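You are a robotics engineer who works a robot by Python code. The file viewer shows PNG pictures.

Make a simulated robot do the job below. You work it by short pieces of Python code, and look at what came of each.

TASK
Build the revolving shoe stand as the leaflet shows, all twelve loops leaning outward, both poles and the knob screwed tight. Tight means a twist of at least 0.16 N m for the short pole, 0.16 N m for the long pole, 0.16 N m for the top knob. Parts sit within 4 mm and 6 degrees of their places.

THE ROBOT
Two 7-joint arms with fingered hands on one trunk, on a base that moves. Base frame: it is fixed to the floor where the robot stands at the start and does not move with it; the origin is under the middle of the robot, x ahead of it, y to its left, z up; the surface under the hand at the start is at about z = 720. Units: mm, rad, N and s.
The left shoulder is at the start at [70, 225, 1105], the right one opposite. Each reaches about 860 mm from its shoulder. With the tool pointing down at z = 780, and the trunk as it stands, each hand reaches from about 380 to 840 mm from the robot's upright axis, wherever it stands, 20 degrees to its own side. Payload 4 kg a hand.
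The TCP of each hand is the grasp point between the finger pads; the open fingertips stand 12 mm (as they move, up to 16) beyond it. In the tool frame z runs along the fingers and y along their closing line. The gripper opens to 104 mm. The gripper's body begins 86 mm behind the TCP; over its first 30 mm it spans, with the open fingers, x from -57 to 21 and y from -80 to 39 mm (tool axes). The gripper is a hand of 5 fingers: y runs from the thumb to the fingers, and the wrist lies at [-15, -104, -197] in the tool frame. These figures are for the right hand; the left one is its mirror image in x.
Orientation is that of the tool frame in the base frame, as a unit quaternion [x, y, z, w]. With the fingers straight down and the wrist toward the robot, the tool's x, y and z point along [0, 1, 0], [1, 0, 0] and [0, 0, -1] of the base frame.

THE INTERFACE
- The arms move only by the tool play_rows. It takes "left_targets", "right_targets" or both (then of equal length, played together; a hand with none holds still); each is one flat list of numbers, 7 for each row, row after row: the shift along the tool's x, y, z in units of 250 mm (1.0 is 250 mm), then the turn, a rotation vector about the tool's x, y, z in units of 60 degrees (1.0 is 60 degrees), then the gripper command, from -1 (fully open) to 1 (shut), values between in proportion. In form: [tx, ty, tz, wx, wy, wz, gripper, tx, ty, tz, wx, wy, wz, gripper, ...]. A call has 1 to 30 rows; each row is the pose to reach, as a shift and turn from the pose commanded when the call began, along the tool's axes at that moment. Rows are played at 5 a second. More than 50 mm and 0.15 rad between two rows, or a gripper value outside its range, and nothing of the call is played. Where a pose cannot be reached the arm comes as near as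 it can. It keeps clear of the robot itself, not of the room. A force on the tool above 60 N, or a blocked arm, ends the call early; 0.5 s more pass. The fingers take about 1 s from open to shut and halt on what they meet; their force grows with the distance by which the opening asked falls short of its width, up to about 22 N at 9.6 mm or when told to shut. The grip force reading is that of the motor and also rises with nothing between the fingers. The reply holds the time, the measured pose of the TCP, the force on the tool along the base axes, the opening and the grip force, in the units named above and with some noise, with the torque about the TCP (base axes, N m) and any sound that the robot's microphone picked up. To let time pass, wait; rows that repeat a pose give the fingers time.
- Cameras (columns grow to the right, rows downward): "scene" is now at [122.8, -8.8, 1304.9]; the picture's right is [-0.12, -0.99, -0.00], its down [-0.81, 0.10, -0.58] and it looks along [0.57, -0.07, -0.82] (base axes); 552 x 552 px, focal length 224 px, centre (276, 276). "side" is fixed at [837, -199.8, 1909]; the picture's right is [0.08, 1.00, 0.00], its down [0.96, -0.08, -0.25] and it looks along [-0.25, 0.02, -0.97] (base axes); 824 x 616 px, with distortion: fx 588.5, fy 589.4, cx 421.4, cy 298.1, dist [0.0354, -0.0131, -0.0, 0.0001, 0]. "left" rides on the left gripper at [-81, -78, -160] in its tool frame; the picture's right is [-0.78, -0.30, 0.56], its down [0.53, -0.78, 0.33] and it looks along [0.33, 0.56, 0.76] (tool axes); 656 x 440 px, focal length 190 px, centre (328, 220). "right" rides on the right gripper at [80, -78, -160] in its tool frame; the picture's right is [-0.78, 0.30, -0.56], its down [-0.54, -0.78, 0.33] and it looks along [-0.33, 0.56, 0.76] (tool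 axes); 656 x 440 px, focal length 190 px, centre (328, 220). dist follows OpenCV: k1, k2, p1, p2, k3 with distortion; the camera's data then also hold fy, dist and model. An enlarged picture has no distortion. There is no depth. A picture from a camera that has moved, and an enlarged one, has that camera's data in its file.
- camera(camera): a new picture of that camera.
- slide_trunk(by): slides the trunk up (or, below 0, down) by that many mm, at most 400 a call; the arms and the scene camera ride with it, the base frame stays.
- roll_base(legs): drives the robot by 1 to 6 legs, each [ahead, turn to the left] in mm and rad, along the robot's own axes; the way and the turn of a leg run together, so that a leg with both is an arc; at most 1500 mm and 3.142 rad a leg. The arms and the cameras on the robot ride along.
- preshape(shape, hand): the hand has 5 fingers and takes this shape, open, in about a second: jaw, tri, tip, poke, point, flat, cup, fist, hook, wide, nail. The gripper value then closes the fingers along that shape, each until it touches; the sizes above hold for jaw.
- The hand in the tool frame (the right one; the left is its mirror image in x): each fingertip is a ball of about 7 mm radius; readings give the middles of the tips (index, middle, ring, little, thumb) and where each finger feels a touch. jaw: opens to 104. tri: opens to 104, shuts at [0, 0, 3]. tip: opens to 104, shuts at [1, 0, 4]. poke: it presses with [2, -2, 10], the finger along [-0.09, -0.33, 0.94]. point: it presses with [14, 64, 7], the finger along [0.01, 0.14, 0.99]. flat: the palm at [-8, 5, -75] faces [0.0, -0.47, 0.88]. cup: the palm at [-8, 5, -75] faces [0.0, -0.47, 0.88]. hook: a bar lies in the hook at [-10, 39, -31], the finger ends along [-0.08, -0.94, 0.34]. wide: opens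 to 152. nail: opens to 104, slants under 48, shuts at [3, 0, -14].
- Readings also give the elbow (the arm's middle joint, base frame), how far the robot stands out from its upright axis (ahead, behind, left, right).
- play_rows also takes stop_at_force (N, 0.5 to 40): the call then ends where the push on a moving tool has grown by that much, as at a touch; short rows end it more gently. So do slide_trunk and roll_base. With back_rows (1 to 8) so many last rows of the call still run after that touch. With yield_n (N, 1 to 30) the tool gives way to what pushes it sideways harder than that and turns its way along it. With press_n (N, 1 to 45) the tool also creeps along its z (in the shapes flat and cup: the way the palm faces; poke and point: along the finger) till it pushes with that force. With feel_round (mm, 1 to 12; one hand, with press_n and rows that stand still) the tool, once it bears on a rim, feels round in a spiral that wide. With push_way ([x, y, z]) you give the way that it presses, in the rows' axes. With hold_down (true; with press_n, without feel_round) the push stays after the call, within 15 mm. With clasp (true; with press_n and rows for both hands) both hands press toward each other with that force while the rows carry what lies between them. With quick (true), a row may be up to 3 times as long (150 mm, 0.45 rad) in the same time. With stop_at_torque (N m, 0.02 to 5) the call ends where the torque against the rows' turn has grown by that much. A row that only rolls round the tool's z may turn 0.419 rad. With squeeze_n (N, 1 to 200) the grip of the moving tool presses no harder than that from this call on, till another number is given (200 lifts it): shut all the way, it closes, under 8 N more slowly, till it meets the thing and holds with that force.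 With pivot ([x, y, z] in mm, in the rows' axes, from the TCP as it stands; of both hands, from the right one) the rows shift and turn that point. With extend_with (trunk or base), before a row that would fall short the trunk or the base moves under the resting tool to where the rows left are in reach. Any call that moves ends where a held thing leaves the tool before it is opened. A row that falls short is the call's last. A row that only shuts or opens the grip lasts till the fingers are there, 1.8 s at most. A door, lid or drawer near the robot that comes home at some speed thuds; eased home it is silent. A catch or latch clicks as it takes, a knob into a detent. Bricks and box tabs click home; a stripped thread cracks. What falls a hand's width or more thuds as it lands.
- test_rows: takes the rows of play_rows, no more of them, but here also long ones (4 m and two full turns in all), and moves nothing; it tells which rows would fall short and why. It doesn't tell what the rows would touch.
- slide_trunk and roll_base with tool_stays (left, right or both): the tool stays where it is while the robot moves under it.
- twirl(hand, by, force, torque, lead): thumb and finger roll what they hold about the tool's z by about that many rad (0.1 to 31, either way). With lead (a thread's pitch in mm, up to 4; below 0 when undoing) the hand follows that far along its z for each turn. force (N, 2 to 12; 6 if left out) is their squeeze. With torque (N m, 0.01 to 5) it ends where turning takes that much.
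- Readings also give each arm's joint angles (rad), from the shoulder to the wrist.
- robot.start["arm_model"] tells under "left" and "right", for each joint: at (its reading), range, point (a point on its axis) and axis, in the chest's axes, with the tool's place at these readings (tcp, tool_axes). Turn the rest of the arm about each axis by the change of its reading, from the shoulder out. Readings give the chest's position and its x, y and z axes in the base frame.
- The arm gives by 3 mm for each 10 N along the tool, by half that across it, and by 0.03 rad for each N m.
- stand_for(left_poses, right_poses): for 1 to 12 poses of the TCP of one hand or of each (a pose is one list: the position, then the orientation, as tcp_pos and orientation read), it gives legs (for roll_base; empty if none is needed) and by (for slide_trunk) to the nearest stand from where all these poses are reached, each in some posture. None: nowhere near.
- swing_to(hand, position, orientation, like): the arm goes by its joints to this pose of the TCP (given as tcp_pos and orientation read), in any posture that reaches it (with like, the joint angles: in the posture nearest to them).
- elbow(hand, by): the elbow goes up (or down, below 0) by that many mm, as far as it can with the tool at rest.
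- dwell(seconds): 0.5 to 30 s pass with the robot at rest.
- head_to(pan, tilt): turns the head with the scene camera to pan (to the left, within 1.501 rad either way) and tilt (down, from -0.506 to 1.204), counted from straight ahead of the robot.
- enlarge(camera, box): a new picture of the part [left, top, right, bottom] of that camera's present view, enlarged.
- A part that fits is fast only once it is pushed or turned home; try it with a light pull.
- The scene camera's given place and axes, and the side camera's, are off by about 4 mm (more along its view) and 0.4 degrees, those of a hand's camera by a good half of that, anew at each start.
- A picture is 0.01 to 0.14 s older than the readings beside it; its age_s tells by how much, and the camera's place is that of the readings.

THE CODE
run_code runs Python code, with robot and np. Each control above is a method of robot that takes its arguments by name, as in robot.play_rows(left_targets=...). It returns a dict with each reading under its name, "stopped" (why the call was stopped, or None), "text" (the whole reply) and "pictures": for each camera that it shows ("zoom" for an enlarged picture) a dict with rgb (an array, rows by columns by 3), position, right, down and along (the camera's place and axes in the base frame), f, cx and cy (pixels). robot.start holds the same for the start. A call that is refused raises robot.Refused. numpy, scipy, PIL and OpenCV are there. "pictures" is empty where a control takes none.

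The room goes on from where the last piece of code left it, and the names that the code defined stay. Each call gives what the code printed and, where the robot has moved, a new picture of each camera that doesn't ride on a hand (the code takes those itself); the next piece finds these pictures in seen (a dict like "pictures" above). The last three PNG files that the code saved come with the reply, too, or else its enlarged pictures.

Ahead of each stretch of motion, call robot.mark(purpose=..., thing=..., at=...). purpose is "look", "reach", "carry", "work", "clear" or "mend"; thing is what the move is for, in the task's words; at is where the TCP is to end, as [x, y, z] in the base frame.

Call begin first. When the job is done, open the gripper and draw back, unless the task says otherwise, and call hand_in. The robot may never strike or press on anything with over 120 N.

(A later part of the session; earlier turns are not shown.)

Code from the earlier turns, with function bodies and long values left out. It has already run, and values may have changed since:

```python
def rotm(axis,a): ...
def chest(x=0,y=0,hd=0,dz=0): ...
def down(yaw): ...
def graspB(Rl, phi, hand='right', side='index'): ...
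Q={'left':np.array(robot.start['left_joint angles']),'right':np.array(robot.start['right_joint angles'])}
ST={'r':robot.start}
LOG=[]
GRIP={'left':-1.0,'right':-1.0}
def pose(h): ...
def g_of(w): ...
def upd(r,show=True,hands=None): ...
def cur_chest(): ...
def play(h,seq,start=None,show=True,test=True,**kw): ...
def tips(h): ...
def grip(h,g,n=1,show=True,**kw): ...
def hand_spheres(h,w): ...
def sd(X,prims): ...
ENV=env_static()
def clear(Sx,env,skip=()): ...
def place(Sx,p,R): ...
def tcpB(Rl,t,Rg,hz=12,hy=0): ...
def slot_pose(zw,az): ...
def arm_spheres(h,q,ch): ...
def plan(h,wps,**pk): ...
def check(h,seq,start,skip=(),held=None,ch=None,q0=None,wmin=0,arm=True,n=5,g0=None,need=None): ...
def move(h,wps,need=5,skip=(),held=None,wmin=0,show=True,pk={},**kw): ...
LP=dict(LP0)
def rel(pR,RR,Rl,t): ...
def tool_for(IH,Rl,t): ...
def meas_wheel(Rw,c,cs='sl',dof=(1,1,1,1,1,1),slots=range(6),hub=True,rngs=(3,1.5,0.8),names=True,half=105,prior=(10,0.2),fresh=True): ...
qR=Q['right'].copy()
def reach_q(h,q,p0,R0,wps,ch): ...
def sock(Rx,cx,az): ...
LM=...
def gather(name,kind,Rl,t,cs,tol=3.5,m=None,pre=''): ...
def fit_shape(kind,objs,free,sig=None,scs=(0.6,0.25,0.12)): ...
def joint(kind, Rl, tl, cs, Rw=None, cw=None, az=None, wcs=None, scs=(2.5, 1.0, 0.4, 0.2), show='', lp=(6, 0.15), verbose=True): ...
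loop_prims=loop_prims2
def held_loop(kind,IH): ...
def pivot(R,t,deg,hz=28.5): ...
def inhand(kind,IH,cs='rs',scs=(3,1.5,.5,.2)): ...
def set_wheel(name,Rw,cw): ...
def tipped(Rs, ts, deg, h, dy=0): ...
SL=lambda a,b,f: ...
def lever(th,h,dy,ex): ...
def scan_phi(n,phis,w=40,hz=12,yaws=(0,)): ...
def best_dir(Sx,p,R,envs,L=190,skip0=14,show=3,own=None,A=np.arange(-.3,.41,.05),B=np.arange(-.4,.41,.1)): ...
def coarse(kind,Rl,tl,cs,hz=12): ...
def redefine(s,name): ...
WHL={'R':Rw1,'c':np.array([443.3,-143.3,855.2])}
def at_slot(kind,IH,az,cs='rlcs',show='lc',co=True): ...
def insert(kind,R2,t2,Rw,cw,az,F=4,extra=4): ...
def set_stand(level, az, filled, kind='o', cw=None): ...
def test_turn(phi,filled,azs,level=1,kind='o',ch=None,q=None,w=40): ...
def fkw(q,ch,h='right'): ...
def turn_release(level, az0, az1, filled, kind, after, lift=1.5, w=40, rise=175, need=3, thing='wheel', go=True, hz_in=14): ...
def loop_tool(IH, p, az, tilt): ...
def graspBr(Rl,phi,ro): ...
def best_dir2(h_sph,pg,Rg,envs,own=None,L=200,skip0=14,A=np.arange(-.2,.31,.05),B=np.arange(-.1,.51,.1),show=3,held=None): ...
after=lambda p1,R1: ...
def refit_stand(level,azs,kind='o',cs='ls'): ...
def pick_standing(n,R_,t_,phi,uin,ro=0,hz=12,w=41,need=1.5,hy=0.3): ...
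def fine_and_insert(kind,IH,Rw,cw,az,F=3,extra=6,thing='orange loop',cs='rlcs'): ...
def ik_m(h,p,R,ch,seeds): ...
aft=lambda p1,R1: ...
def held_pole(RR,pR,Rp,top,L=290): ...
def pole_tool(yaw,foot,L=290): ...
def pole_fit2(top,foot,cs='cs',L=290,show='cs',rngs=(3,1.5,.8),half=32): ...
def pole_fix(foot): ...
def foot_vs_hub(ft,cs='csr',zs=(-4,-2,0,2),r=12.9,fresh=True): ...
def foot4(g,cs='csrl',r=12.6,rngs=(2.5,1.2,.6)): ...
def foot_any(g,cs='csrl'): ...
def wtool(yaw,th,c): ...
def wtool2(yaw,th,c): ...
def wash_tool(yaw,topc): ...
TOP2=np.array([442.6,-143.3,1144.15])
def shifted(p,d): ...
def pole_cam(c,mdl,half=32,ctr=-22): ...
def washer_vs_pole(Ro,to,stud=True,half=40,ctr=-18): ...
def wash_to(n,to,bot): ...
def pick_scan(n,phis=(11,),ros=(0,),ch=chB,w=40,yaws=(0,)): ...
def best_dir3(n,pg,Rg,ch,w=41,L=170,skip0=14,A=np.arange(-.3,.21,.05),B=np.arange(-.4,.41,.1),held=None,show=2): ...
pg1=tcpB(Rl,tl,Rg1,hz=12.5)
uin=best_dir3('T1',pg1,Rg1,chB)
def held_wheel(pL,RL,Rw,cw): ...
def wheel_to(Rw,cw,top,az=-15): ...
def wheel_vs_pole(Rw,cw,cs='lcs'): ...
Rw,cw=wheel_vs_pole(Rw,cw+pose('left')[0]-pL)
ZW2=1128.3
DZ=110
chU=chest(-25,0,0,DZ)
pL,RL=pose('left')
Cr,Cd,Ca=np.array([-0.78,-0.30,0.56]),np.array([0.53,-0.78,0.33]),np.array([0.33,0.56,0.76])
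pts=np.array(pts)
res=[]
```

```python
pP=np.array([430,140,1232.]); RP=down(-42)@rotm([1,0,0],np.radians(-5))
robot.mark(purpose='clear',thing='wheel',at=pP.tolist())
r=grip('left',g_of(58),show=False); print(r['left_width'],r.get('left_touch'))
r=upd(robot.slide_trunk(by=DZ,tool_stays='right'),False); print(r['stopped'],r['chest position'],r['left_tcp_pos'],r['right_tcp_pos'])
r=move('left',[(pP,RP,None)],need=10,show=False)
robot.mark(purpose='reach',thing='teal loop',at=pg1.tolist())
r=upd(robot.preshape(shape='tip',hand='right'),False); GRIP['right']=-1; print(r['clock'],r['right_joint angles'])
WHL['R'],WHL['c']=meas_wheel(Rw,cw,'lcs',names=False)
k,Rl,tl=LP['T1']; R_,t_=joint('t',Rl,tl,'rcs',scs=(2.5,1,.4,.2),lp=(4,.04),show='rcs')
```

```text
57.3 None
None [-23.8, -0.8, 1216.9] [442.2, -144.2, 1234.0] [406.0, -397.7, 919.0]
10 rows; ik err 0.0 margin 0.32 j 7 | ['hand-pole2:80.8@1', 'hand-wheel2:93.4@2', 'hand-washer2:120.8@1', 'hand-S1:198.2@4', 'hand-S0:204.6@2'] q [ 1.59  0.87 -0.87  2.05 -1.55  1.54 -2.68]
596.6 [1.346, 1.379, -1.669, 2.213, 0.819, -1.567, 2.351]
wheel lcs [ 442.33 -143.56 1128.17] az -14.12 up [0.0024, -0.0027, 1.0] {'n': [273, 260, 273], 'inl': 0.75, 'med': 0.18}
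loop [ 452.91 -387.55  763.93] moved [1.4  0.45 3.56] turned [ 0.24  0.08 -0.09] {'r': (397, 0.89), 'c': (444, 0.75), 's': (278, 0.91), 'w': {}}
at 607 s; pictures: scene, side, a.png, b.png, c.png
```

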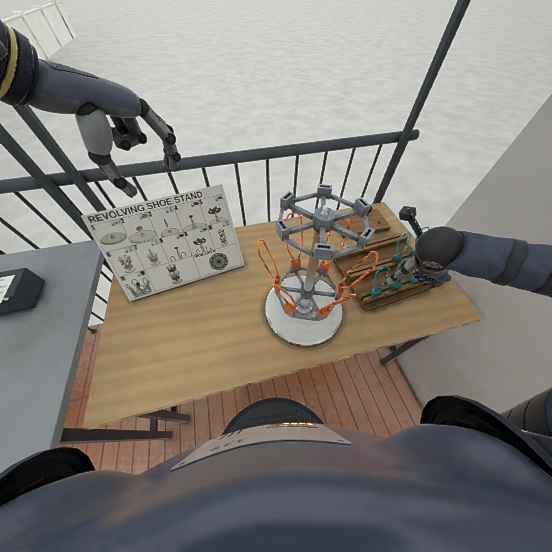

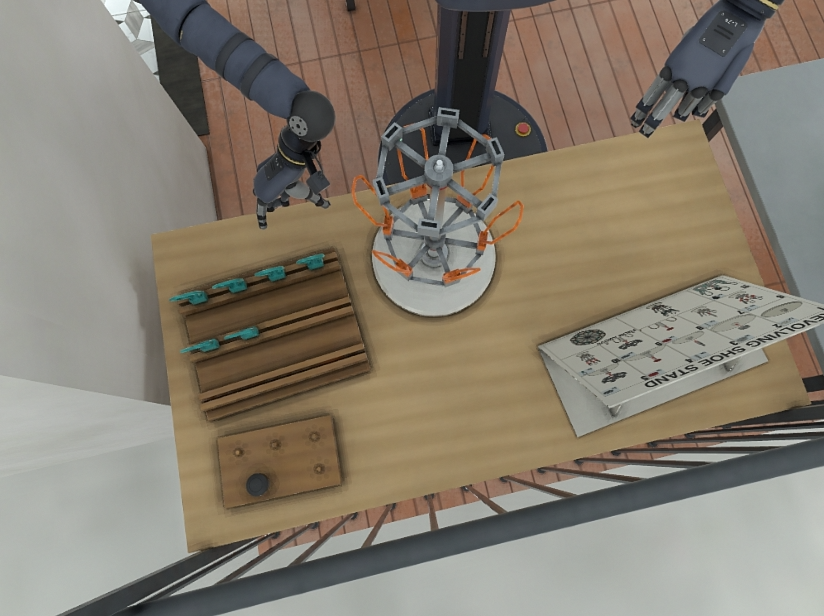

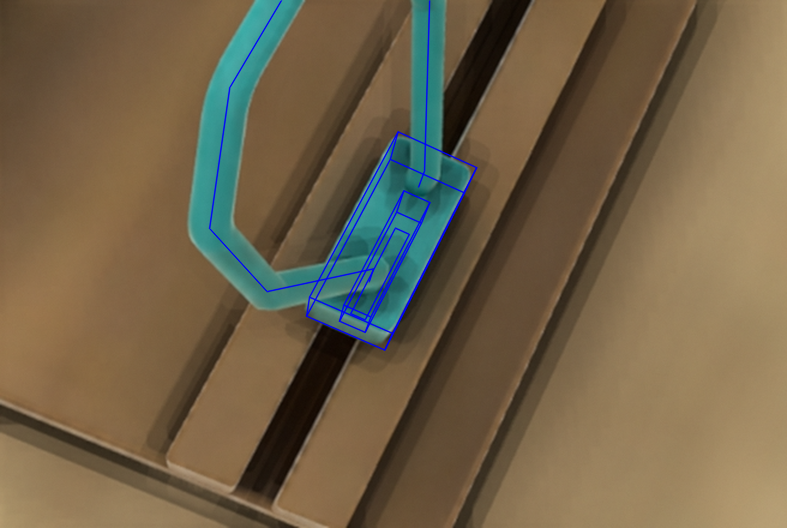

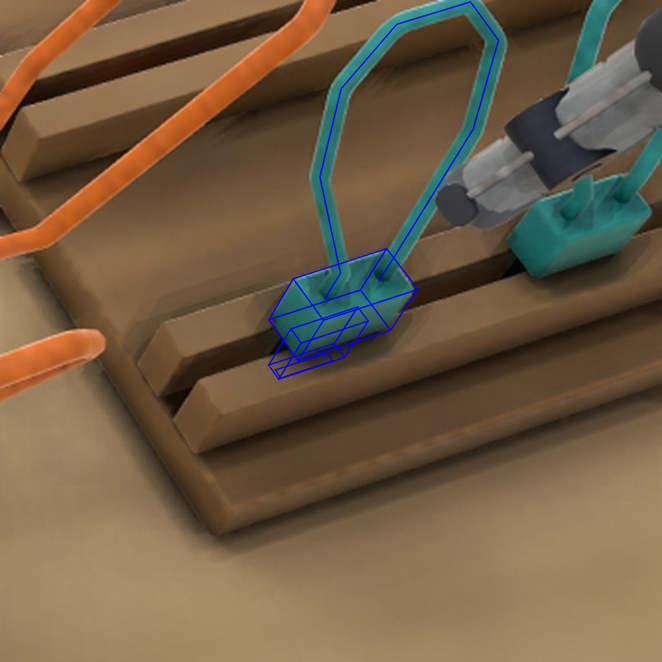

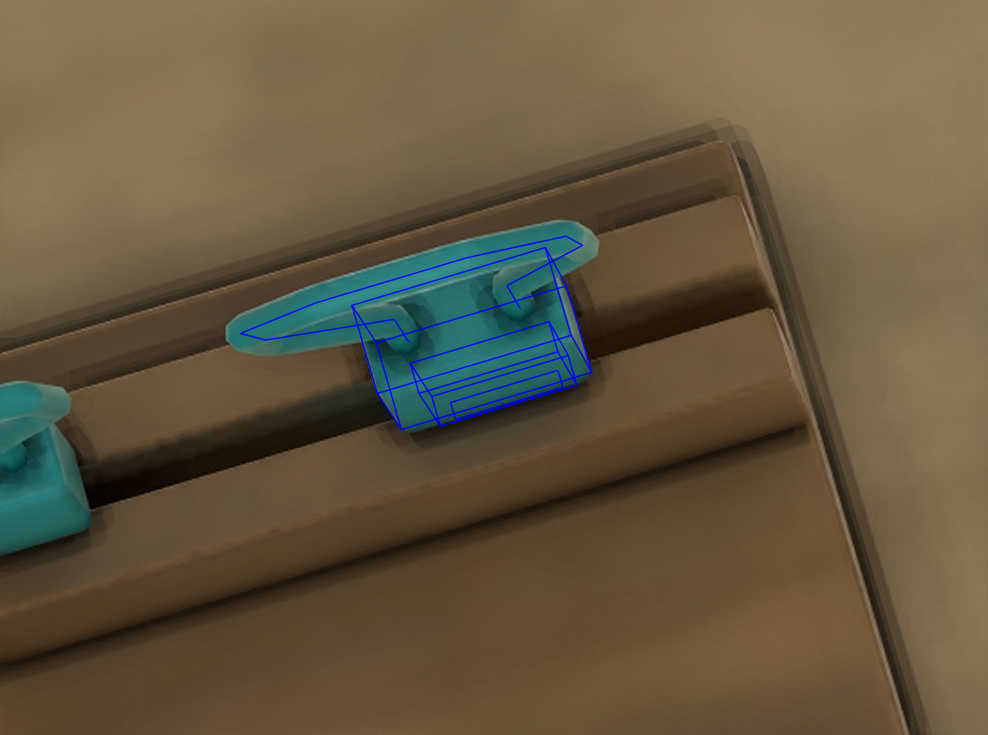

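```python
objs=[]
for n in ('T1','T3','T5'):
    k,Rl_,tl_=LP[n]; tl_=np.array([tl_[0]+.5,tl_[1],761.7]); objs.append((Rl_,tl_,gather(n,'t',Rl_,tl_,'rcs',tol=2.5)))
mT,ps_=fit_shape('t',objs,dict(l2=1.5,l3=2,l4=2,a2=.5,a4=.7,lean=2,kz=.7,wr=.3,a0=.3,bx=.3,by=.3,bh=.3))
```

```text
{'bx': 15.38, 'by': 7.46, 'bh': 20.76, 'br': 1.26, 'tx': 11.17, 'ty': 2.55, 'tl': 21.91, 'tc': 2.37, 'a0': 9.15, 'kz': 31.49, 'a2': 23.87, 'l2': 39.58, 'l3': 69.57, 'a4': 11.01, 'l4': 86.26, 'lean': 16.42, 'wr': 2.52, 'tcy': 1.1}
  r 401 [ 453.69 -387.25  764.51] z [0.009, 0.002, 1.0] 0.081 0.98
  c 421 [ 452.15 -386.8   763.64] z [0.006, 0.005, 1.0] 0.139 0.86
  s 276 [ 453.63 -387.33  764.27] z [0.01, 0.004, 1.0] 0.088 0.84
  r 287 [ 488.96 -542.47  763.93] z [0.01, 0.001, 1.0] 0.134 0.83
  c 79 [ 488.14 -542.95  763.11] z [0.01, 0.002, 1.0] 0.242 0.56
  s 310 [ 489.09 -543.51  763.47] z [0.01, 0.003, 1.0] 0.069 0.85
  r 307 [ 586.95 -521.69  762.41] z [0.01, 0.004, 1.0] 0.149 0.8
  c 423 [ 586.13 -521.31  762.2 ] z [0.011, 0.002, 1.0] 0.176 0.83
  s 324 [ 586.2 -521.5  762.4] z [0.012, 0.006, 1.0] 0.082 0.94
at 628 s; pictures: 2773_zoom.png, 2775_zoom.png, 2777_zoom.png
```

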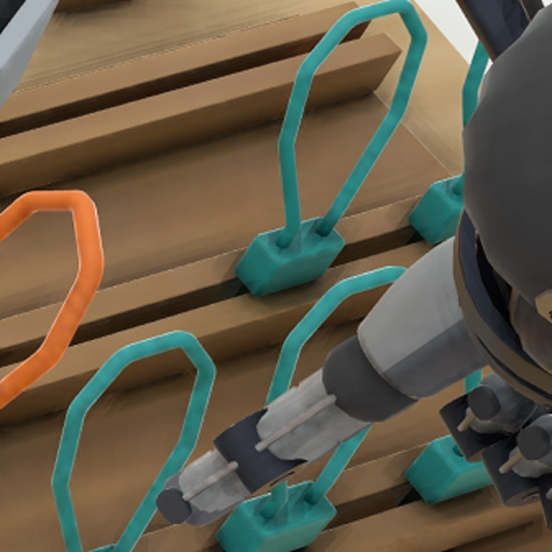

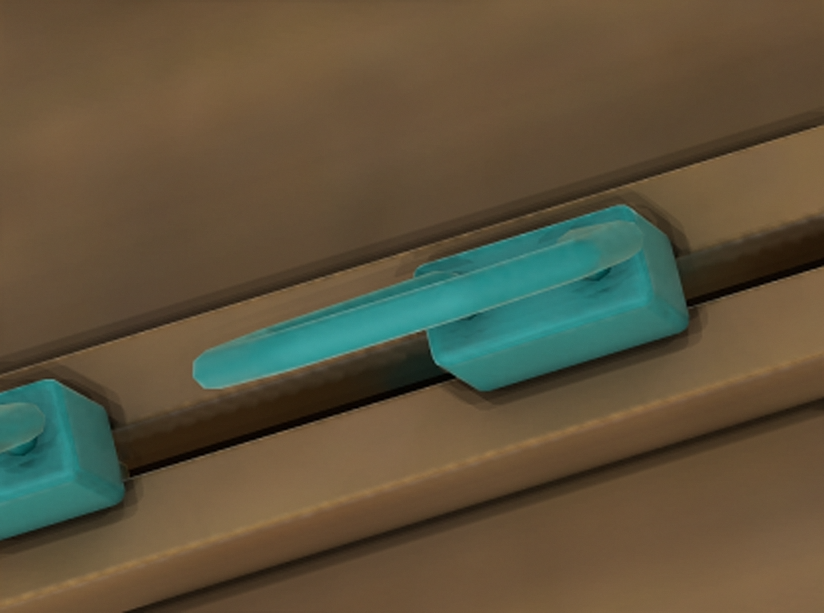

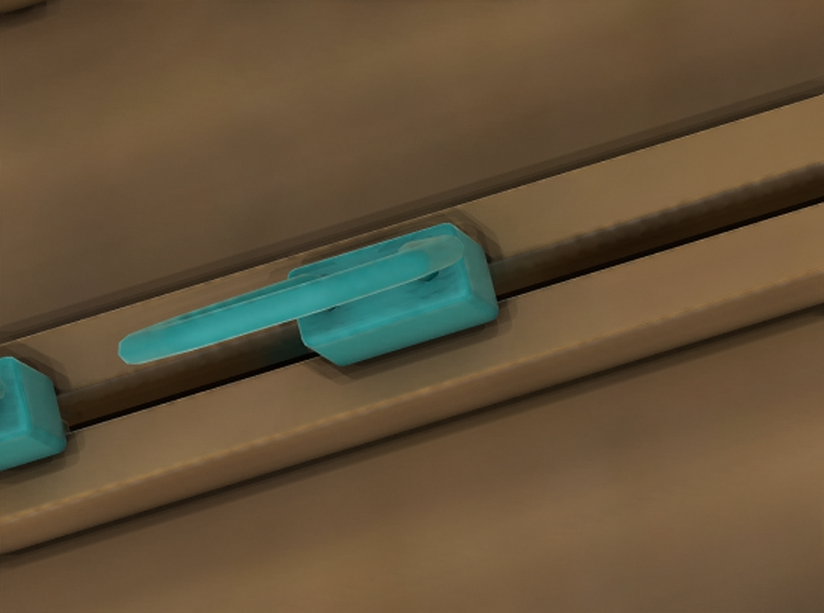

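```python
LM['t']=mT
for n in ('T1','T2','T3','T4','T5','T6'):
    k,Rl_,tl_=LP[n]; R_,t_=joint('t',Rl_,tl_+[1,.5,2],'cs',scs=(1.5,.6,.25),lp=(2,.02),verbose=False); t_[2]=min(t_[2],763.); LP[n]=('t',R_,t_); ENV[n]=loop_prims('t',R_,t_); print(n,t_,R_[:,2].round(3).tolist(),ST['q'])
k,Rl,tl=LP['T1']; R_,t_=joint('t',Rl,tl,'rcs',scs=(1.5,.6,.25),lp=(3,.03)); t_=t_-[0,0,max(0,t_[2]-763.3)]
Rg1=graspBr(R_,12,6); pg1=tcpB(R_,t_,Rg1,hz=12.5); p0,R0=pose('right'); u=(p0-pg1)/np.linalg.norm(p0-pg1)
def pick2(n,R_,t_,phi,uin,ro=0,hz=12.5,w=41,need=1.5,hy=0.3,f0=0.68):
    kind=LP[n][0]; Rg_=graspBr(R_,phi,ro); pg_=tcpB(R_,t_,Rg_,hz=hz,hy=hy); p0,R0=pose('right'); L=(p0-pg_)@uin
    seq,s0=plan('right',[(pg_+uin*(L*f0),Rg_,g_of(w)),(pg_,None,None)],step=32,ease=(2,4)); check('right',seq,s0,skip=(n,'rack'),need=need,n=5)
    HS=hand_spheres('right',w); print('own',min(round(float((sd(place(HS,p,R)[:,:3],ENV[n][1:8])-HS[:,3]).min()),1) for p,R,_ in seq))
    r=play('right',seq,s0,show=False); print(r['stopped'],r['right_contact_force'],r.get('right_touch'),'off',pose('right')[0]-pg_)
    R2,t2=joint(kind,R_,t_,'r',scs=(1.5,.5,.2),lp=(2,.02),show='r'); ok=ST['q']['r'][1]>0.6
    if not ok: R2,t2=R_,t_
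    f=(tips('right')[[0,4]]-t2)@R2; print('fingers in loop frame',f.round(1).tolist(),'camera ok',ok); mid=f.mean(0)
    if abs(mid[1])<2.8 and 9<mid[2]<15.5 and abs(mid[0])<3:
        r=grip('right',1,squeeze_n=14,show=False); print('grip',r['right_width'],r['right_finger_force'],r.get('right_touch'))
        IH=rel(*pose('right'),R2,t2); return R2,t2,IH
    print('NOT CLOSED'); return R2,t2,None
R2,t2,IH=pick2('T1',R_,t_,12,uin,ro=6)
```

```text
T1 [ 452.88 -387.28  763.  ] [0.009, 0.003, 1.0] {'c': (439, 0.87), 's': (279, 0.84), 'w': {}}
T2 [ 470.74 -465.49  762.85] [0.01, 0.003, 1.0] {'c': (295, 0.72), 's': (287, 0.84), 'w': {}}
T3 [ 488.65 -543.68  762.6 ] [0.01, 0.003, 1.0] {'c': (101, 0.48), 's': (316, 0.85), 'w': {}}
T4 [ 506.86 -621.38  763.  ] [0.011, 0.006, 1.0] {'c': (0, 0), 's': (332, 0.86), 'w': {}}
T5 [ 586.13 -521.47  762.16] [0.013, 0.002, 1.0] {'c': (439, 0.85), 's': (326, 0.94), 'w': {}}
T6 [ 603.08 -600.15  760.68] [0.059, -0.017, 0.998] {'c': (201, 0.46), 's': (332, 0.36), 'w': {}}
loop [ 453.64 -387.24  764.38] moved [0.76 0.04 1.38] turned [0.01 0.09 0.  ] {'r': (403, 0.98), 'c': (448, 0.85), 's': (278, 0.85), 'w': {}}
8 rows; ik err 0.0 margin 0.32 j 4 | ['hand-T2:6.8@6', 'hand-S4:12.9@4', 'arm-S4:15.6@4', 'hand-table:47.0@7', 'hand-S3:49.4@7'] q [ 1.12  1.1  -1.79  1.84  0.62 -1.31  2.52]
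own 2.8
None [-0.5, 0.2, 0.5] None off [-0.99  1.06 -1.97]
loop [ 453.28 -386.06  763.79] moved [-0.36  1.18  0.49] turned [-0.08  0.88 -0.5 ] {'r': (330, 0.58), 'w': {}}
fingers in loop frame [[26.5, -0.8, 7.5], [-30.0, -0.7, 13.9]] camera ok False
grip 28.2 13.7 [[1.2, 16.8, 3.6], None, None, None, [0.5, -14.8, 2.2]]
at 676 s; pictures: scene, side, a.png
```

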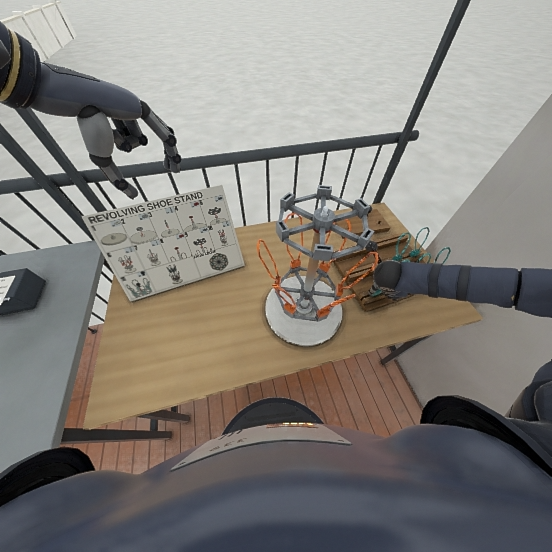

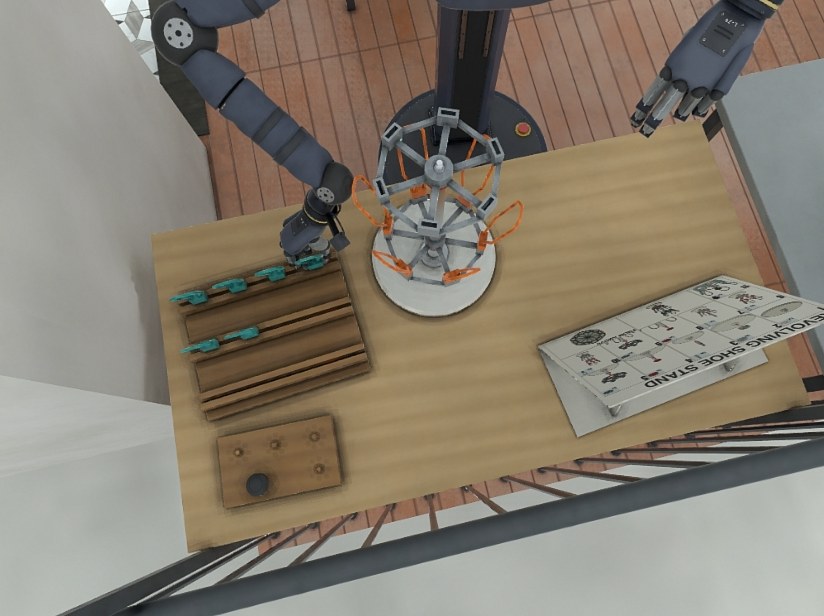

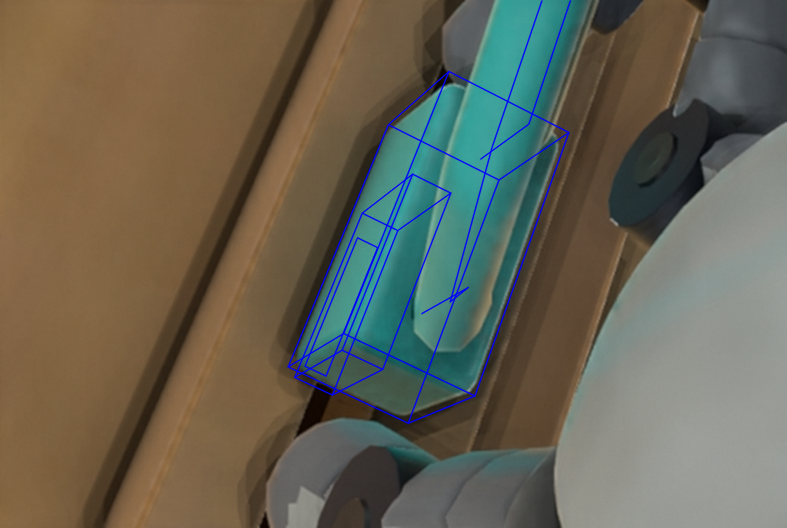

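```python
ENV.pop('T1',None); H=held_loop('t',IH); p0,R0=pose('right')
def left_env():
    p,R=pose('left'); S=np.r_[place(hand_spheres('left',60),p,R)[::2],arm_spheres('left',Q['left'],cur_chest())[::2]]
    ENV['leftarm']=[('cap',s[:3],s[:3]+[0,0,.01],s[3]+6) for s in S[S[:,3]>12]]+[('cap',t,t+[0,0,60],12) for t in tips('left')[[0,1,4]]]
left_env()
Rs,ts=sock(WHL['R'],WHL['c'],105); p1,R1=tool_for(IH,Rs,ts+Rs@[0,0,48]); print(p0,p1)
for f0,f1 in ((0.15,0.6),(0.3,0.75),(0.4,0.85)):
    wps=[(p0+[0,0,32],None,None),(p0+[0,0,32]+uin*140,R0,None),(np.array([405,-375,1130]),SL(R0,R1,f0),None),(np.array([415,-270,1215]),SL(R0,R1,f1),None),(p1+[2,-25,25],R1,None),(p1,R1,None)]
    seq,s0=plan('right',wps,ease=(3,3),blend=30); check('right',seq,s0,skip=('rack','table'),held=H,n=7)
```

```text
[ 452.06 -386.76  777.55] [ 417.48  -58.91 1190.69]
23 rows; ik err 0.0 margin 0.13 j 6 | ['hand-S4:8.5@1', 'arm-S4:11.2@1', 'hand-T2:11.3@1', 'held-wheel2:25.9@22', 'held-T2:27.4@0', 'held-pole2:36.9@18', 'hand-S3:47.0@1'] q [ 1.78  0.7  -1.21  2.07  1.54 -1.53  1.21]
23 rows; ik err 0.0 margin 0.21 j 4 | ['hand-S4:8.3@2', 'arm-S4:11.1@2', 'hand-T2:11.4@1', 'held-wheel2:25.9@22', 'held-T2:27.4@0', 'held-pole2:36.7@18', 'hand-S3:47.0@1'] q [ 1.81  0.71 -1.25  2.07  1.55 -1.5   1.21]
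23 rows; ik err 0.0 margin 0.21 j 4 | ['hand-S4:8.4@2', 'arm-S4:11.2@1', 'hand-T2:11.3@1', 'held-wheel2:25.9@22', 'held-T2:27.4@0', 'held-pole2:36.6@18', 'hand-S3:47.0@1'] q [ 1.83  0.72 -1.27  2.07  1.56 -1.49  1.21]
at 676 s; pictures: none, as the robot has not moved
```

```python
f0,f1=0.3,0.75
wps=[(p0+[0.5,-2,32],None,None),(p0+[0.5,-2,32]+uin*140,R0,None),(np.array([405,-375,1130]),SL(R0,R1,f0),None),(np.array([415,-270,1215]),SL(R0,R1,f1),None),(p1+[2,-25,25],R1,None),(p1,R1,None)]
robot.mark(purpose='carry',thing='teal loop',at=p1.tolist())
r=move('right',wps,need=5,skip=('rack','table'),held=H,pk=dict(ease=(3,3),blend=30),show=False); print(r['clock'],r['stopped'],r['right_width'],r['right_contact_force'])
pR,RR=pose('right'); R,t=coarse('t',RR@IH[0],pR+RR@IH[1],'rlcs',B=np.arange(-3,7.1,1.5)); IH=rel(pR,RR,R,t)
R2,t2,Rw,cw,IH=at_slot('t',IH,105,co=False,show='lcr')
```

```text
23 rows; ik err 0.0 margin 0.21 j 4 | ['hand-S4:9.7@2', 'hand-T2:10.5@1', 'arm-S4:12.5@1', 'held-wheel2:25.9@22', 'held-T2:26.9@0'] q [ 1.81  0.71 -1.25  2.07  1.55 -1.5   1.21]
681.3 None 26.4 [-0.1, -0.4, -0.5]
coarse [(np.float64(4.01), np.float64(0.0), np.float64(3.0)), (np.float64(4.36), np.float64(-1.0), np.float64(3.0)), (np.float64(4.57), np.float64(0.0), np.float64(4.5))]
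wheel lcs [ 442.57 -143.6  1128.7 ] az -14.08 up [-0.0002, 0.0007, 1.0] {'n': [123, 249, 266], 'inl': 0.68, 'med': 0.21}
loop [ 416.31  -59.39 1175.84] moved [ 1.18 -1.81 -2.05] turned [-1.3  -1.56  2.4 ] {'r': (252, 0.71), 'l': (426, 0.9), 'c': (437, 0.84), 's': (247, 0.8), 'w': {'l': 0.84, 'c': 0.86, 's': 0.94}}
wheel [ 442.05 -143.94 1128.58] up [-0.001, -0.0, 1.0] slot az 105.9 | tongue tip in slot [-1.97 -2.12 25.27] block [-1.46 -1.63 47.26] rot [-1.25  1.36  2.29]
at 681 s; pictures: scene, side, a.png, b.png, c.png
```

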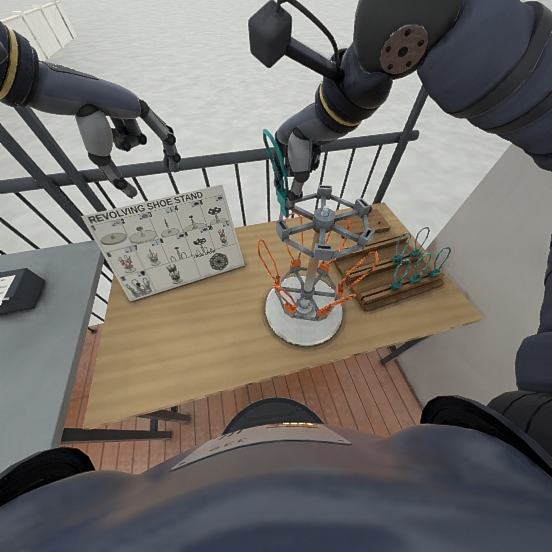

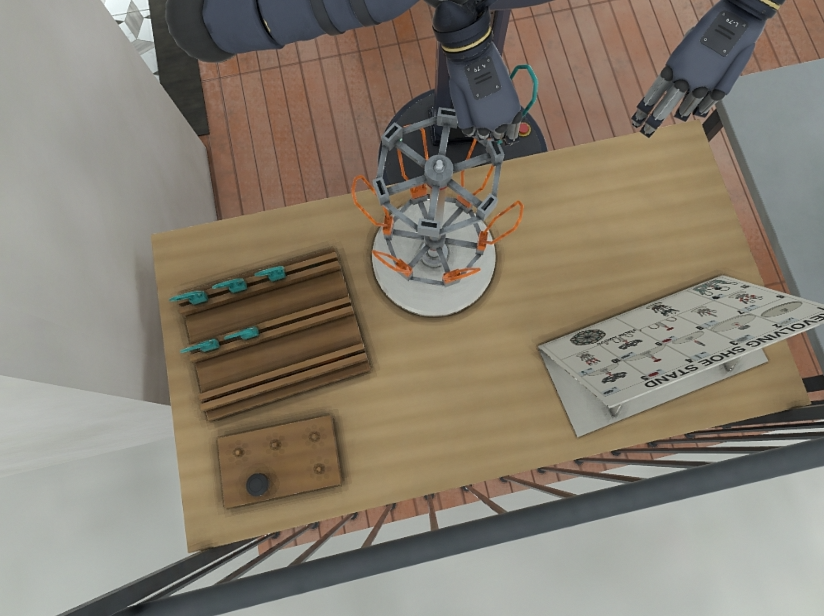

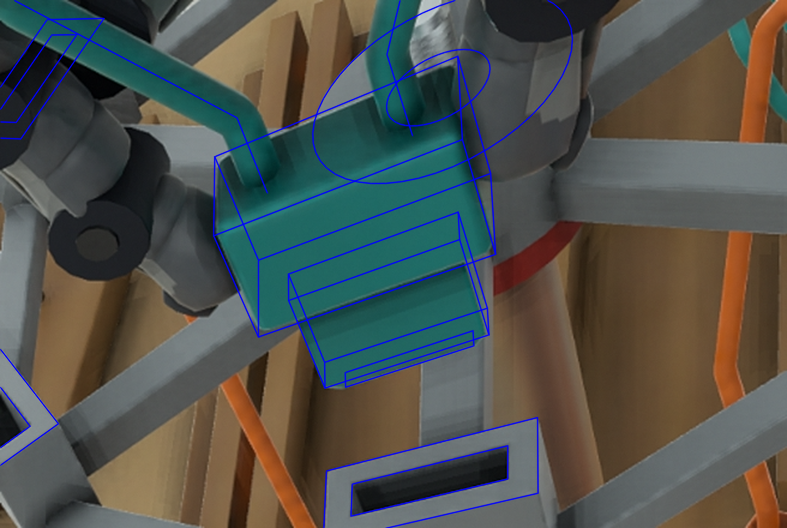

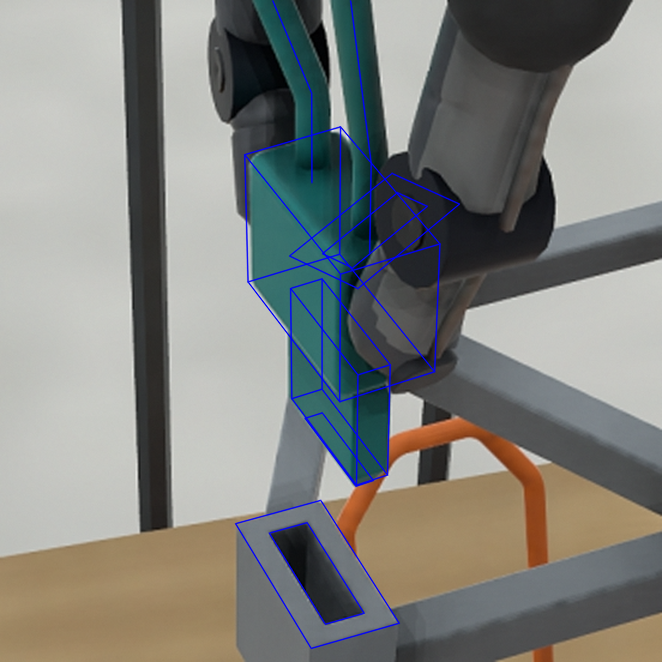

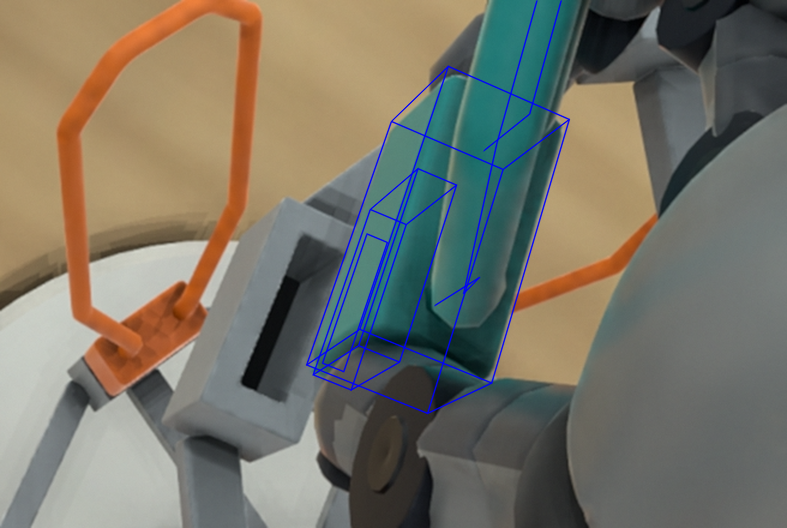

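```python
mT2,ps_=fit_shape('t',[(R2,t2,gather('h','t',R2,t2,'rlcs',tol=2))],dict(l2=1,l3=1.5,l4=1.5,a2=.4,a4=.5,lean=1.5,kz=.5,wr=.2,a0=.2,bx=.2,by=.2,bh=.2,tl=.3))
LM['t']=mT2; R2,t2,Rw,cw,IH=at_slot('t',IH,105,co=False,show='')
R2,t2,Rw,cw,IH=fine_and_insert('t',IH,Rw,cw,105,thing='teal loop',extra=7)
```

```text
{'bx': 15.3, 'by': 7.38, 'bh': 20.75, 'br': 1.26, 'tx': 11.17, 'ty': 2.55, 'tl': 21.76, 'tc': 2.37, 'a0': 9.11, 'kz': 31.5, 'a2': 24.02, 'l2': 39.57, 'l3': 69.89, 'a4': 10.96, 'l4': 86.51, 'lean': 16.91, 'wr': 2.5, 'tcy': 1.1}
  r 234 [ 416.44  -59.38 1175.56] z [0.017, 0.021, 1.0] 0.078 0.79
  l 393 [ 418.14  -58.6  1175.93] z [0.017, 0.021, 1.0] 0.088 0.93
  c 403 [ 416.66  -59.37 1175.91] z [0.017, 0.022, 1.0] 0.118 0.92
  s 223 [ 417.18  -58.78 1175.81] z [0.019, 0.024, 1.0] 0.128 0.84
wheel lcs [ 442.59 -143.62 1128.7 ] az -14.11 up [0.0001, 0.0005, 1.0] {'n': [131, 239, 264], 'inl': 0.7, 'med': 0.22}
loop [ 416.4   -59.34 1175.7 ] moved [ 0.09  0.06 -0.14] turned [ 0.37 -0.05  0.03] {'r': (255, 0.77), 'l': (427, 0.91), 'c': (431, 0.87), 's': (236, 0.81), 'w': {'l': 0.86, 'c': 0.84, 's': 0.95}}
wheel [ 442.   -143.92 1128.56] up [-0.001, 0.0, 1.0] slot az 106.0 | tongue tip in slot [-1.82 -1.99 25.17] block [-1.34 -1.65 47.16] rot [-0.86  1.26  2.31]
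4 rows; ik err 0.0 margin 0.39 j 4 | ['held-wheel2:6.5@3', 'hand-wheel2:33.3@3', 'hand-pole2:60.2@3', 'held-washer2:75.5@3', 'held-pole2:79.7@3'] q [ 1.78  0.73 -1.27  2.13  1.48 -1.47  1.29]
wheel lcs [ 442.55 -143.67 1128.61] az -14.07 up [0.0007, 0.0019, 1.0] {'n': [119, 250, 247], 'inl': 0.68, 'med': 0.22}
loop [ 417.51  -57.4  1157.05] moved [-0.53  0.5   0.33] turned [ 0.16  0.1  -1.54] {'r': (284, 0.79), 'l': (438, 0.89), 'c': (407, 0.85), 's': (257, 0.77), 'w': {'l': 0.82, 'c': 0.88, 's': 0.9}}
wheel [ 442.24 -143.76 1129.11] up [-0.001, -0.002, 1.0] slot az 106.0 | tongue tip in slot [-0.15 -0.03  5.82] block [ 0.01 -0.13 27.82] rot [ 0.26  0.41 -1.59]
t 685.2 stopped in row 10 (right hand): the force on the tool changed by as much as was asked; the commanded pose now lies on the row's line, as far along as the tool got [-0.7, 0.3, 1.0] 26.4 []
wheel lcs [ 442.76 -143.   1129.16] az -14.07 up [-0.012, 0.0361, 0.9993] {'n': [111, 226, 231], 'inl': 0.71, 'med': 0.21}
coarse [(np.float64(2.94), np.float64(-1.0), 1.5), (np.float64(4.11), np.float64(-1.0), 0), (np.float64(4.2), np.float64(0.0), 1.5)]
loop [ 417.51  -57.4  1126.55] moved [-0.01  0.49  0.12] turned [ 0.49 -1.3  -0.68] {'r': (260, 0.78), 'l': (415, 0.86), 'c': (333, 0.79), 's': (206, 0.84), 'w': {'l': 0.78, 'c': 0.86, 's': 0.89}}
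wheel [ 442.29 -143.85 1128.97] up [-0.013, 0.036, 0.999] slot az 106.0 | tongue tip in slot [  0.06   0.57 -21.  ] block [ 0.04 -0.04  0.99] rot [ 1.58 -0.04 -0.38]
at 685 s; pictures: scene, side, a.png, b.png
```

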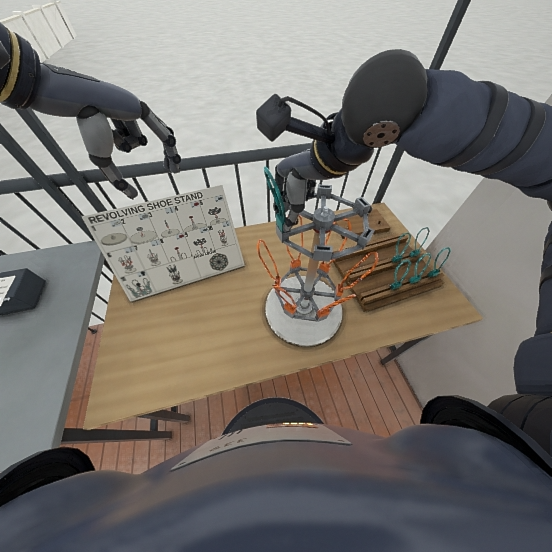

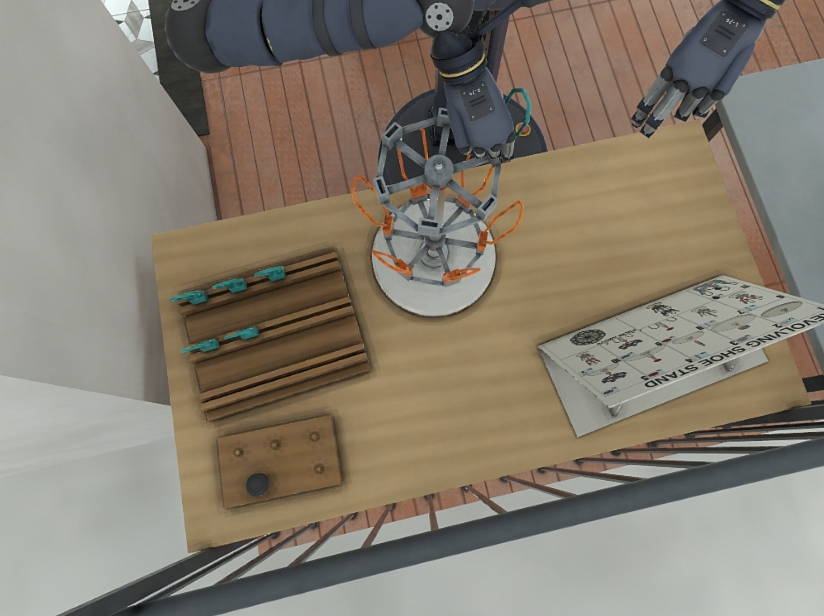

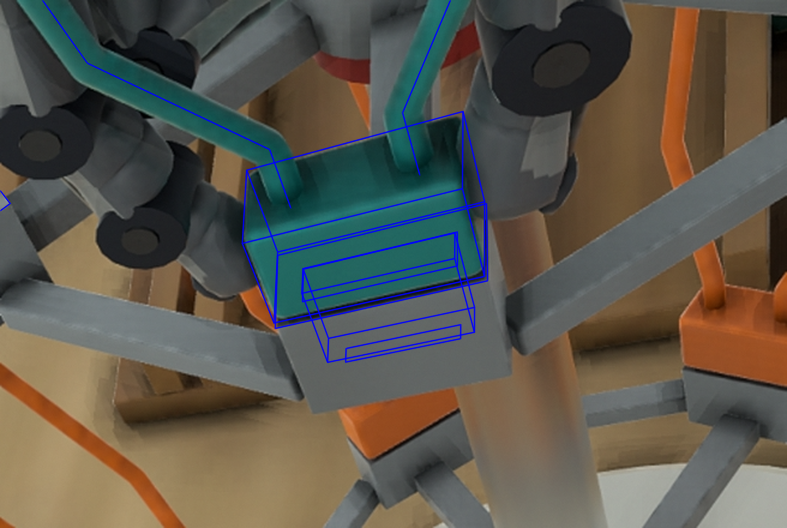

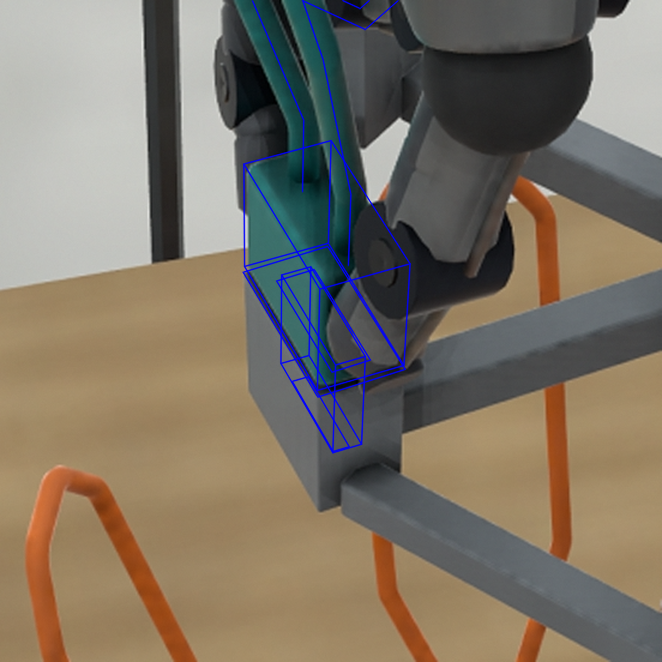

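```python
def plan_next(n,phi=12,ro=0,L=130):
    k,Rl,tl=LP[n]; Rg=graspBr(Rl,phi,ro); pg=tcpB(Rl,tl,Rg,hz=12.5); u=best_dir3(n,pg,Rg,cur_chest(),A=np.arange(-.2,.11,.05),B=np.arange(-.2,.31,.1),show=1); return Rg,pg,u,pg+u*L
Rg,pg,uin,ppre=plan_next('T2')
def aft_fn(Rg,ppre,z=1205,f=(0.3,0.8),mid=(420,-280)): return lambda p1,R1:[(np.r_[mid,z],SL(R1,Rg,f[0]),g_of(41)),(np.r_[ppre[:2]+[-8,30],1085],SL(R1,Rg,f[1]),None),(ppre+[0,0,50],Rg,None),(ppre,Rg,None)]
turn_release(2,106,106,(),'t',aft_fn(Rg,ppre),go=False,need=-99,rise=62)
```

```text
([(6.9, 'T2'), (10.0, 'T3'), (63.4, 'S4'), (83.1, 'T4')], -0.2, 0.0)
21 rows; ik err 0.0 margin 0.3 j 4 | ['hand-U0:2.7@0', 'hand-pole2:37.5@0', 'hand-T2:49.0@20', 'hand-T3:58.1@20', 'hand-washer2:64.2@0', 'hand-S4:92.6@20'] q [ 1.31  1.39 -1.68  2.    0.7  -1.43  2.22]
at 685 s; pictures: none, as the robot has not moved
```

```python
r=turn_release(2,106,106,(),'t',aft_fn(Rg,ppre),need=2,rise=62)
def stand_check(azs):
    WHL['R'],WHL['c']=meas_wheel(WHL['R'],WHL['c'],'lcs',names=False,rngs=(5,3,1.5,.8),prior=(1.5,.08)); set_wheel('wheel2',WHL['R'],WHL['c'])
    refit_stand(2,azs,'t','lcs')
def go_pick(n,uin,phi=12,ro=0):
    k,Rl,tl=LP[n]; R_,t_=joint('t',Rl,tl,'rcs',scs=(2,.8,.3),lp=(3,.03)); t_=t_-[0,0,max(0,t_[2]-763.3)]
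    assert ST['q']['r'][1]>0.6 and np.linalg.norm(t_-tl)<4
    robot.mark(purpose='reach',thing='teal loop',at=tcpB(R_,t_,graspBr(R_,phi,ro)).tolist())
    return pick2(n,R_,t_,phi,uin,ro=ro)
stand_check((106,))
R2,t2,IH=go_pick('T2',uin)
```

```text
21 rows; ik err 0.0 margin 0.3 j 4 | ['hand-U0:2.7@0', 'hand-pole2:37.5@0', 'hand-T2:49.0@20', 'hand-T3:58.1@20', 'hand-washer2:64.2@0', 'hand-S4:92.6@20'] q [ 1.31  1.39 -1.68  2.    0.7  -1.43  2.22]
t 690.6 stopped: None
   right_tcp_pos: [442.8, -469.8, 906.2]
   right_contact_force: [0.0, 0.5, -0.3]
   right_wrist_torque: [0.02, 0.01, -0.01]
   right_width: 40.6
   right_finger_force: 0.1
   right_fingertips: [[0.2, 28.3, 3.4], [-9.1, -2.7, -47.1], [-25.0, -6.6, -55.8], [-36.3, -7.9, -61.8], [0.1, -28.2, 2.3]]
   right_joint angles: [1.239, 1.389, -1.613, 2.007, 0.691, -1.443, 2.224]
   right joints allow a turn about the tool's z of: [1.222, -1.222]
wheel lcs [ 442.62 -142.53 1128.93] az -14.03 up [-0.0085, 0.0328, 0.9994] {'n': [161, 248, 243], 'inl': 0.7, 'med': 0.23}
106 [ 0.23 -0.16  0.83] [-0.06 -0.16 -0.04] {'l': (470, 0.76), 'c': (312, 0.9), 's': (541, 0.88), 'w': {}}
loop [ 470.4  -463.93  763.09] moved [-0.33  1.56  0.24] turned [0.52 0.13 0.1 ] {'r': (401, 0.97), 'c': (459, 0.89), 's': (276, 0.82), 'w': {}}
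8 rows; ik err 0.0 margin 0.51 j 4 | ['hand-T3:10.8@6', 'hand-table:49.7@7', 'hand-S4:63.2@3', 'arm-S4:65.9@3', 'hand-T4:84.6@5'] q [ 1.05  1.16 -1.72  1.7   0.53 -1.23  2.41]
own 5.5
None [-0.3, 0.3, -0.2] None off [-0.47 -1.07  0.27]
loop [ 472.   -464.49  764.51] moved [ 1.59 -0.56  1.41] turned [-0.06  0.44 -0.34] {'r': (337, 0.56), 'w': {}}
fingers in loop frame [[29.2, -0.7, 12.8], [-27.3, -1.1, 13.8]] camera ok False
grip 23.3 14.0 [[-0.2, 15.9, 3.9], None, None, None, [-0.3, -14.4, 2.3]]
at 694 s; pictures: scene, side, a.png
```

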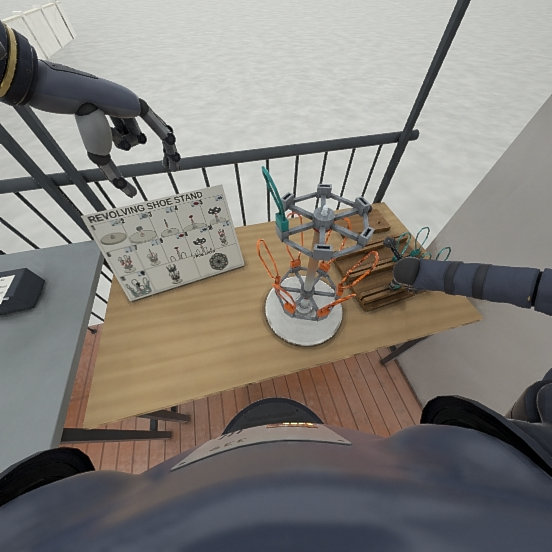

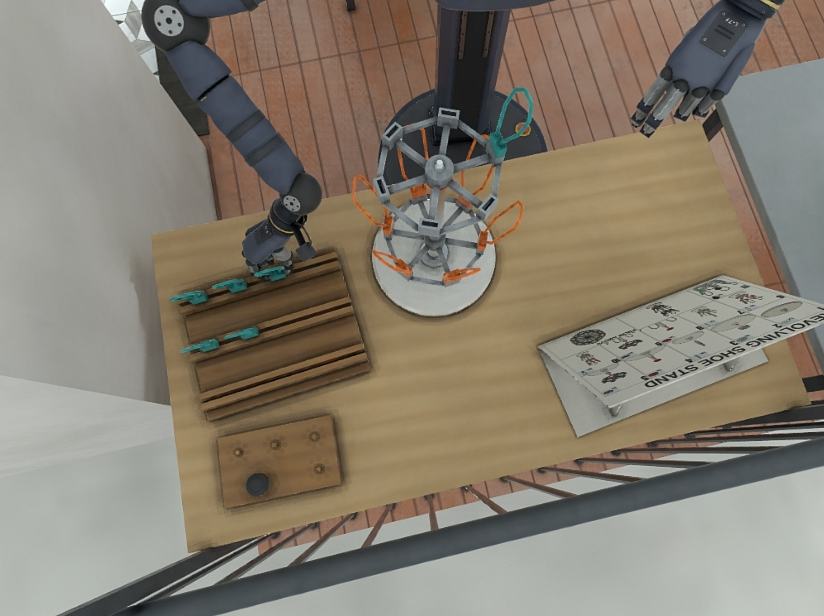

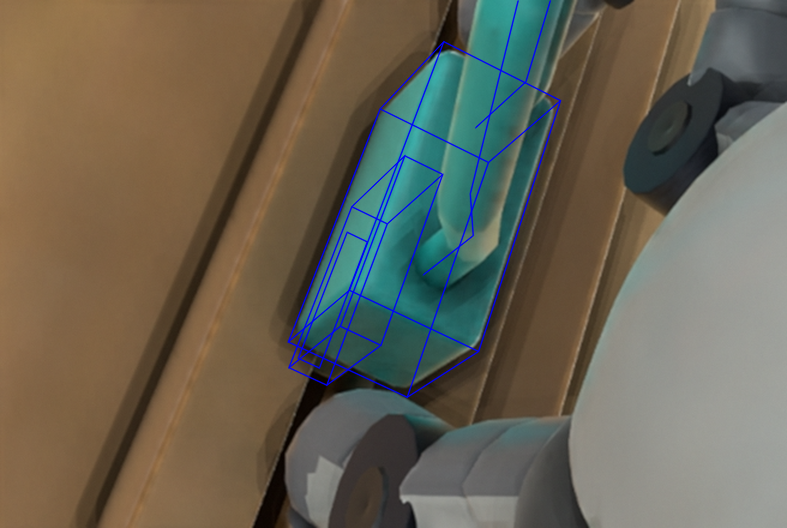

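```python
def carry_plan(n,IH,az,uin,via,go=False,need=5,h=48):
    ENV.pop(n,None); H=held_loop('t',IH); p0,R0=pose('right'); Rs,ts=sock(WHL['R'],WHL['c'],az); p1,R1=tool_for(IH,Rs,ts+Rs@[0,0,h])
    wps=[(p0+[0,0,32],None,None),(p0+[0,0,32]+uin*115,R0,None)]+[(np.array(p,float),SL(R0,R1,f),None) for p,f in via]+[(p1,R1,None)]
    seq,s0=plan('right',wps,ease=(3,3),blend=30,rstep=0.143); check('right',seq,s0,skip=('rack','table'),held=H,n=7,need=need if go else None)
    if not go: return p1
    robot.mark(purpose='carry',thing='teal loop',at=p1.tolist())
    r=play('right',seq,s0,show=False); print(r['clock'],r['stopped'],r['right_width'],r['right_contact_force'])
    pR,RR=pose('right'); R,t=coarse('t',RR@IH[0],pR+RR@IH[1],'rlcs',B=np.arange(-3,4.6,1.5)); IH=rel(pR,RR,R,t)
    return at_slot('t',IH,az,co=False,show='lc')
print(LOG[-1]['right_fingertips'])
for via in ([((420,-420,1110),.35),((375,-270,1205),.78),((358,-150,1212),.97)],[((410,-400,1120),.45),((370,-250,1208),.85)]):
    print(carry_plan('T2',IH,166,uin,via))
```

```text
[[0.2, 20.2, 4.0], [-8.7, -2.5, -52.6], [-24.7, -7.0, -61.0], [-36.0, -7.7, -67.2], [-0.2, -20.1, 2.8]]
26 rows; ik err 0.0 margin 0.31 j 4 | ['hand-T3:14.4@0', 'held-wheel2:25.9@25', 'held-T3:29.0@0', 'hand-U0:35.3@25', 'hand-wheel2:53.4@25', 'held-U0:61.3@25', 'hand-S4:61.5@2'] q [ 1.77  0.95 -1.24  2.01  2.16 -1.37 -0.08]
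[ 356.5  -117.92 1192.07]
26 rows; ik err 0.0 margin 0.3 j 4 | ['hand-T3:14.3@0', 'held-wheel2:25.9@25', 'held-T3:29.0@0', 'hand-U0:35.3@25', 'hand-wheel2:53.4@25', 'held-U0:61.3@25', 'hand-S4:61.5@2'] q [ 1.77  0.95 -1.24  2.01  2.16 -1.36 -0.08]
[ 356.5  -117.92 1192.07]
at 694 s; pictures: none, as the robot has not moved
```

```python
R2,t2,Rw,cw,IH=carry_plan('T2',IH,166,uin,[((420,-420,1110),.35),((375,-270,1205),.78),((358,-150,1212),.97)],go=True)
```

```text
26 rows; ik err 0.0 margin 0.31 j 4 | ['hand-T3:14.4@0', 'held-wheel2:25.9@25', 'held-T3:29.0@0', 'hand-U0:35.3@25', 'hand-wheel2:53.4@25', 'held-U0:61.3@25', 'hand-S4:61.5@2'] q [ 1.77  0.95 -1.24  2.01  2.16 -1.37 -0.08]
699.8 None 23.0 [0.9, -1.8, -0.6]
coarse [(np.float64(5.23), np.float64(0.0), np.float64(3.0)), (np.float64(5.25), np.float64(1.0), np.float64(3.0)), (np.float64(5.44), np.float64(-2.0), np.float64(3.0))]
wheel lcs [ 442.58 -142.46 1128.77] az -14.01 up [-0.0083, 0.0335, 0.9994] {'n': [163, 199, 243], 'inl': 0.71, 'med': 0.2}
loop [ 354.41 -116.25 1174.01] moved [ 1.29  2.97 -2.46] turned [-1.85 -2.33  0.28] {'r': (281, 0.59), 'l': (218, 0.76), 'c': (489, 0.91), 's': (132, 0.86), 'w': {'l': 0.83, 'c': 0.83, 's': 0.94}}
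wheel [ 441.12 -142.3  1128.79] up [-0.009, 0.032, 0.999] slot az 166.0 | tongue tip in slot [ 2.78 -0.95 24.84] block [ 3.02 -0.33 46.83] rot [-1.6   0.63  0.16]
at 700 s; pictures: scene, side, a.png, b.png
```

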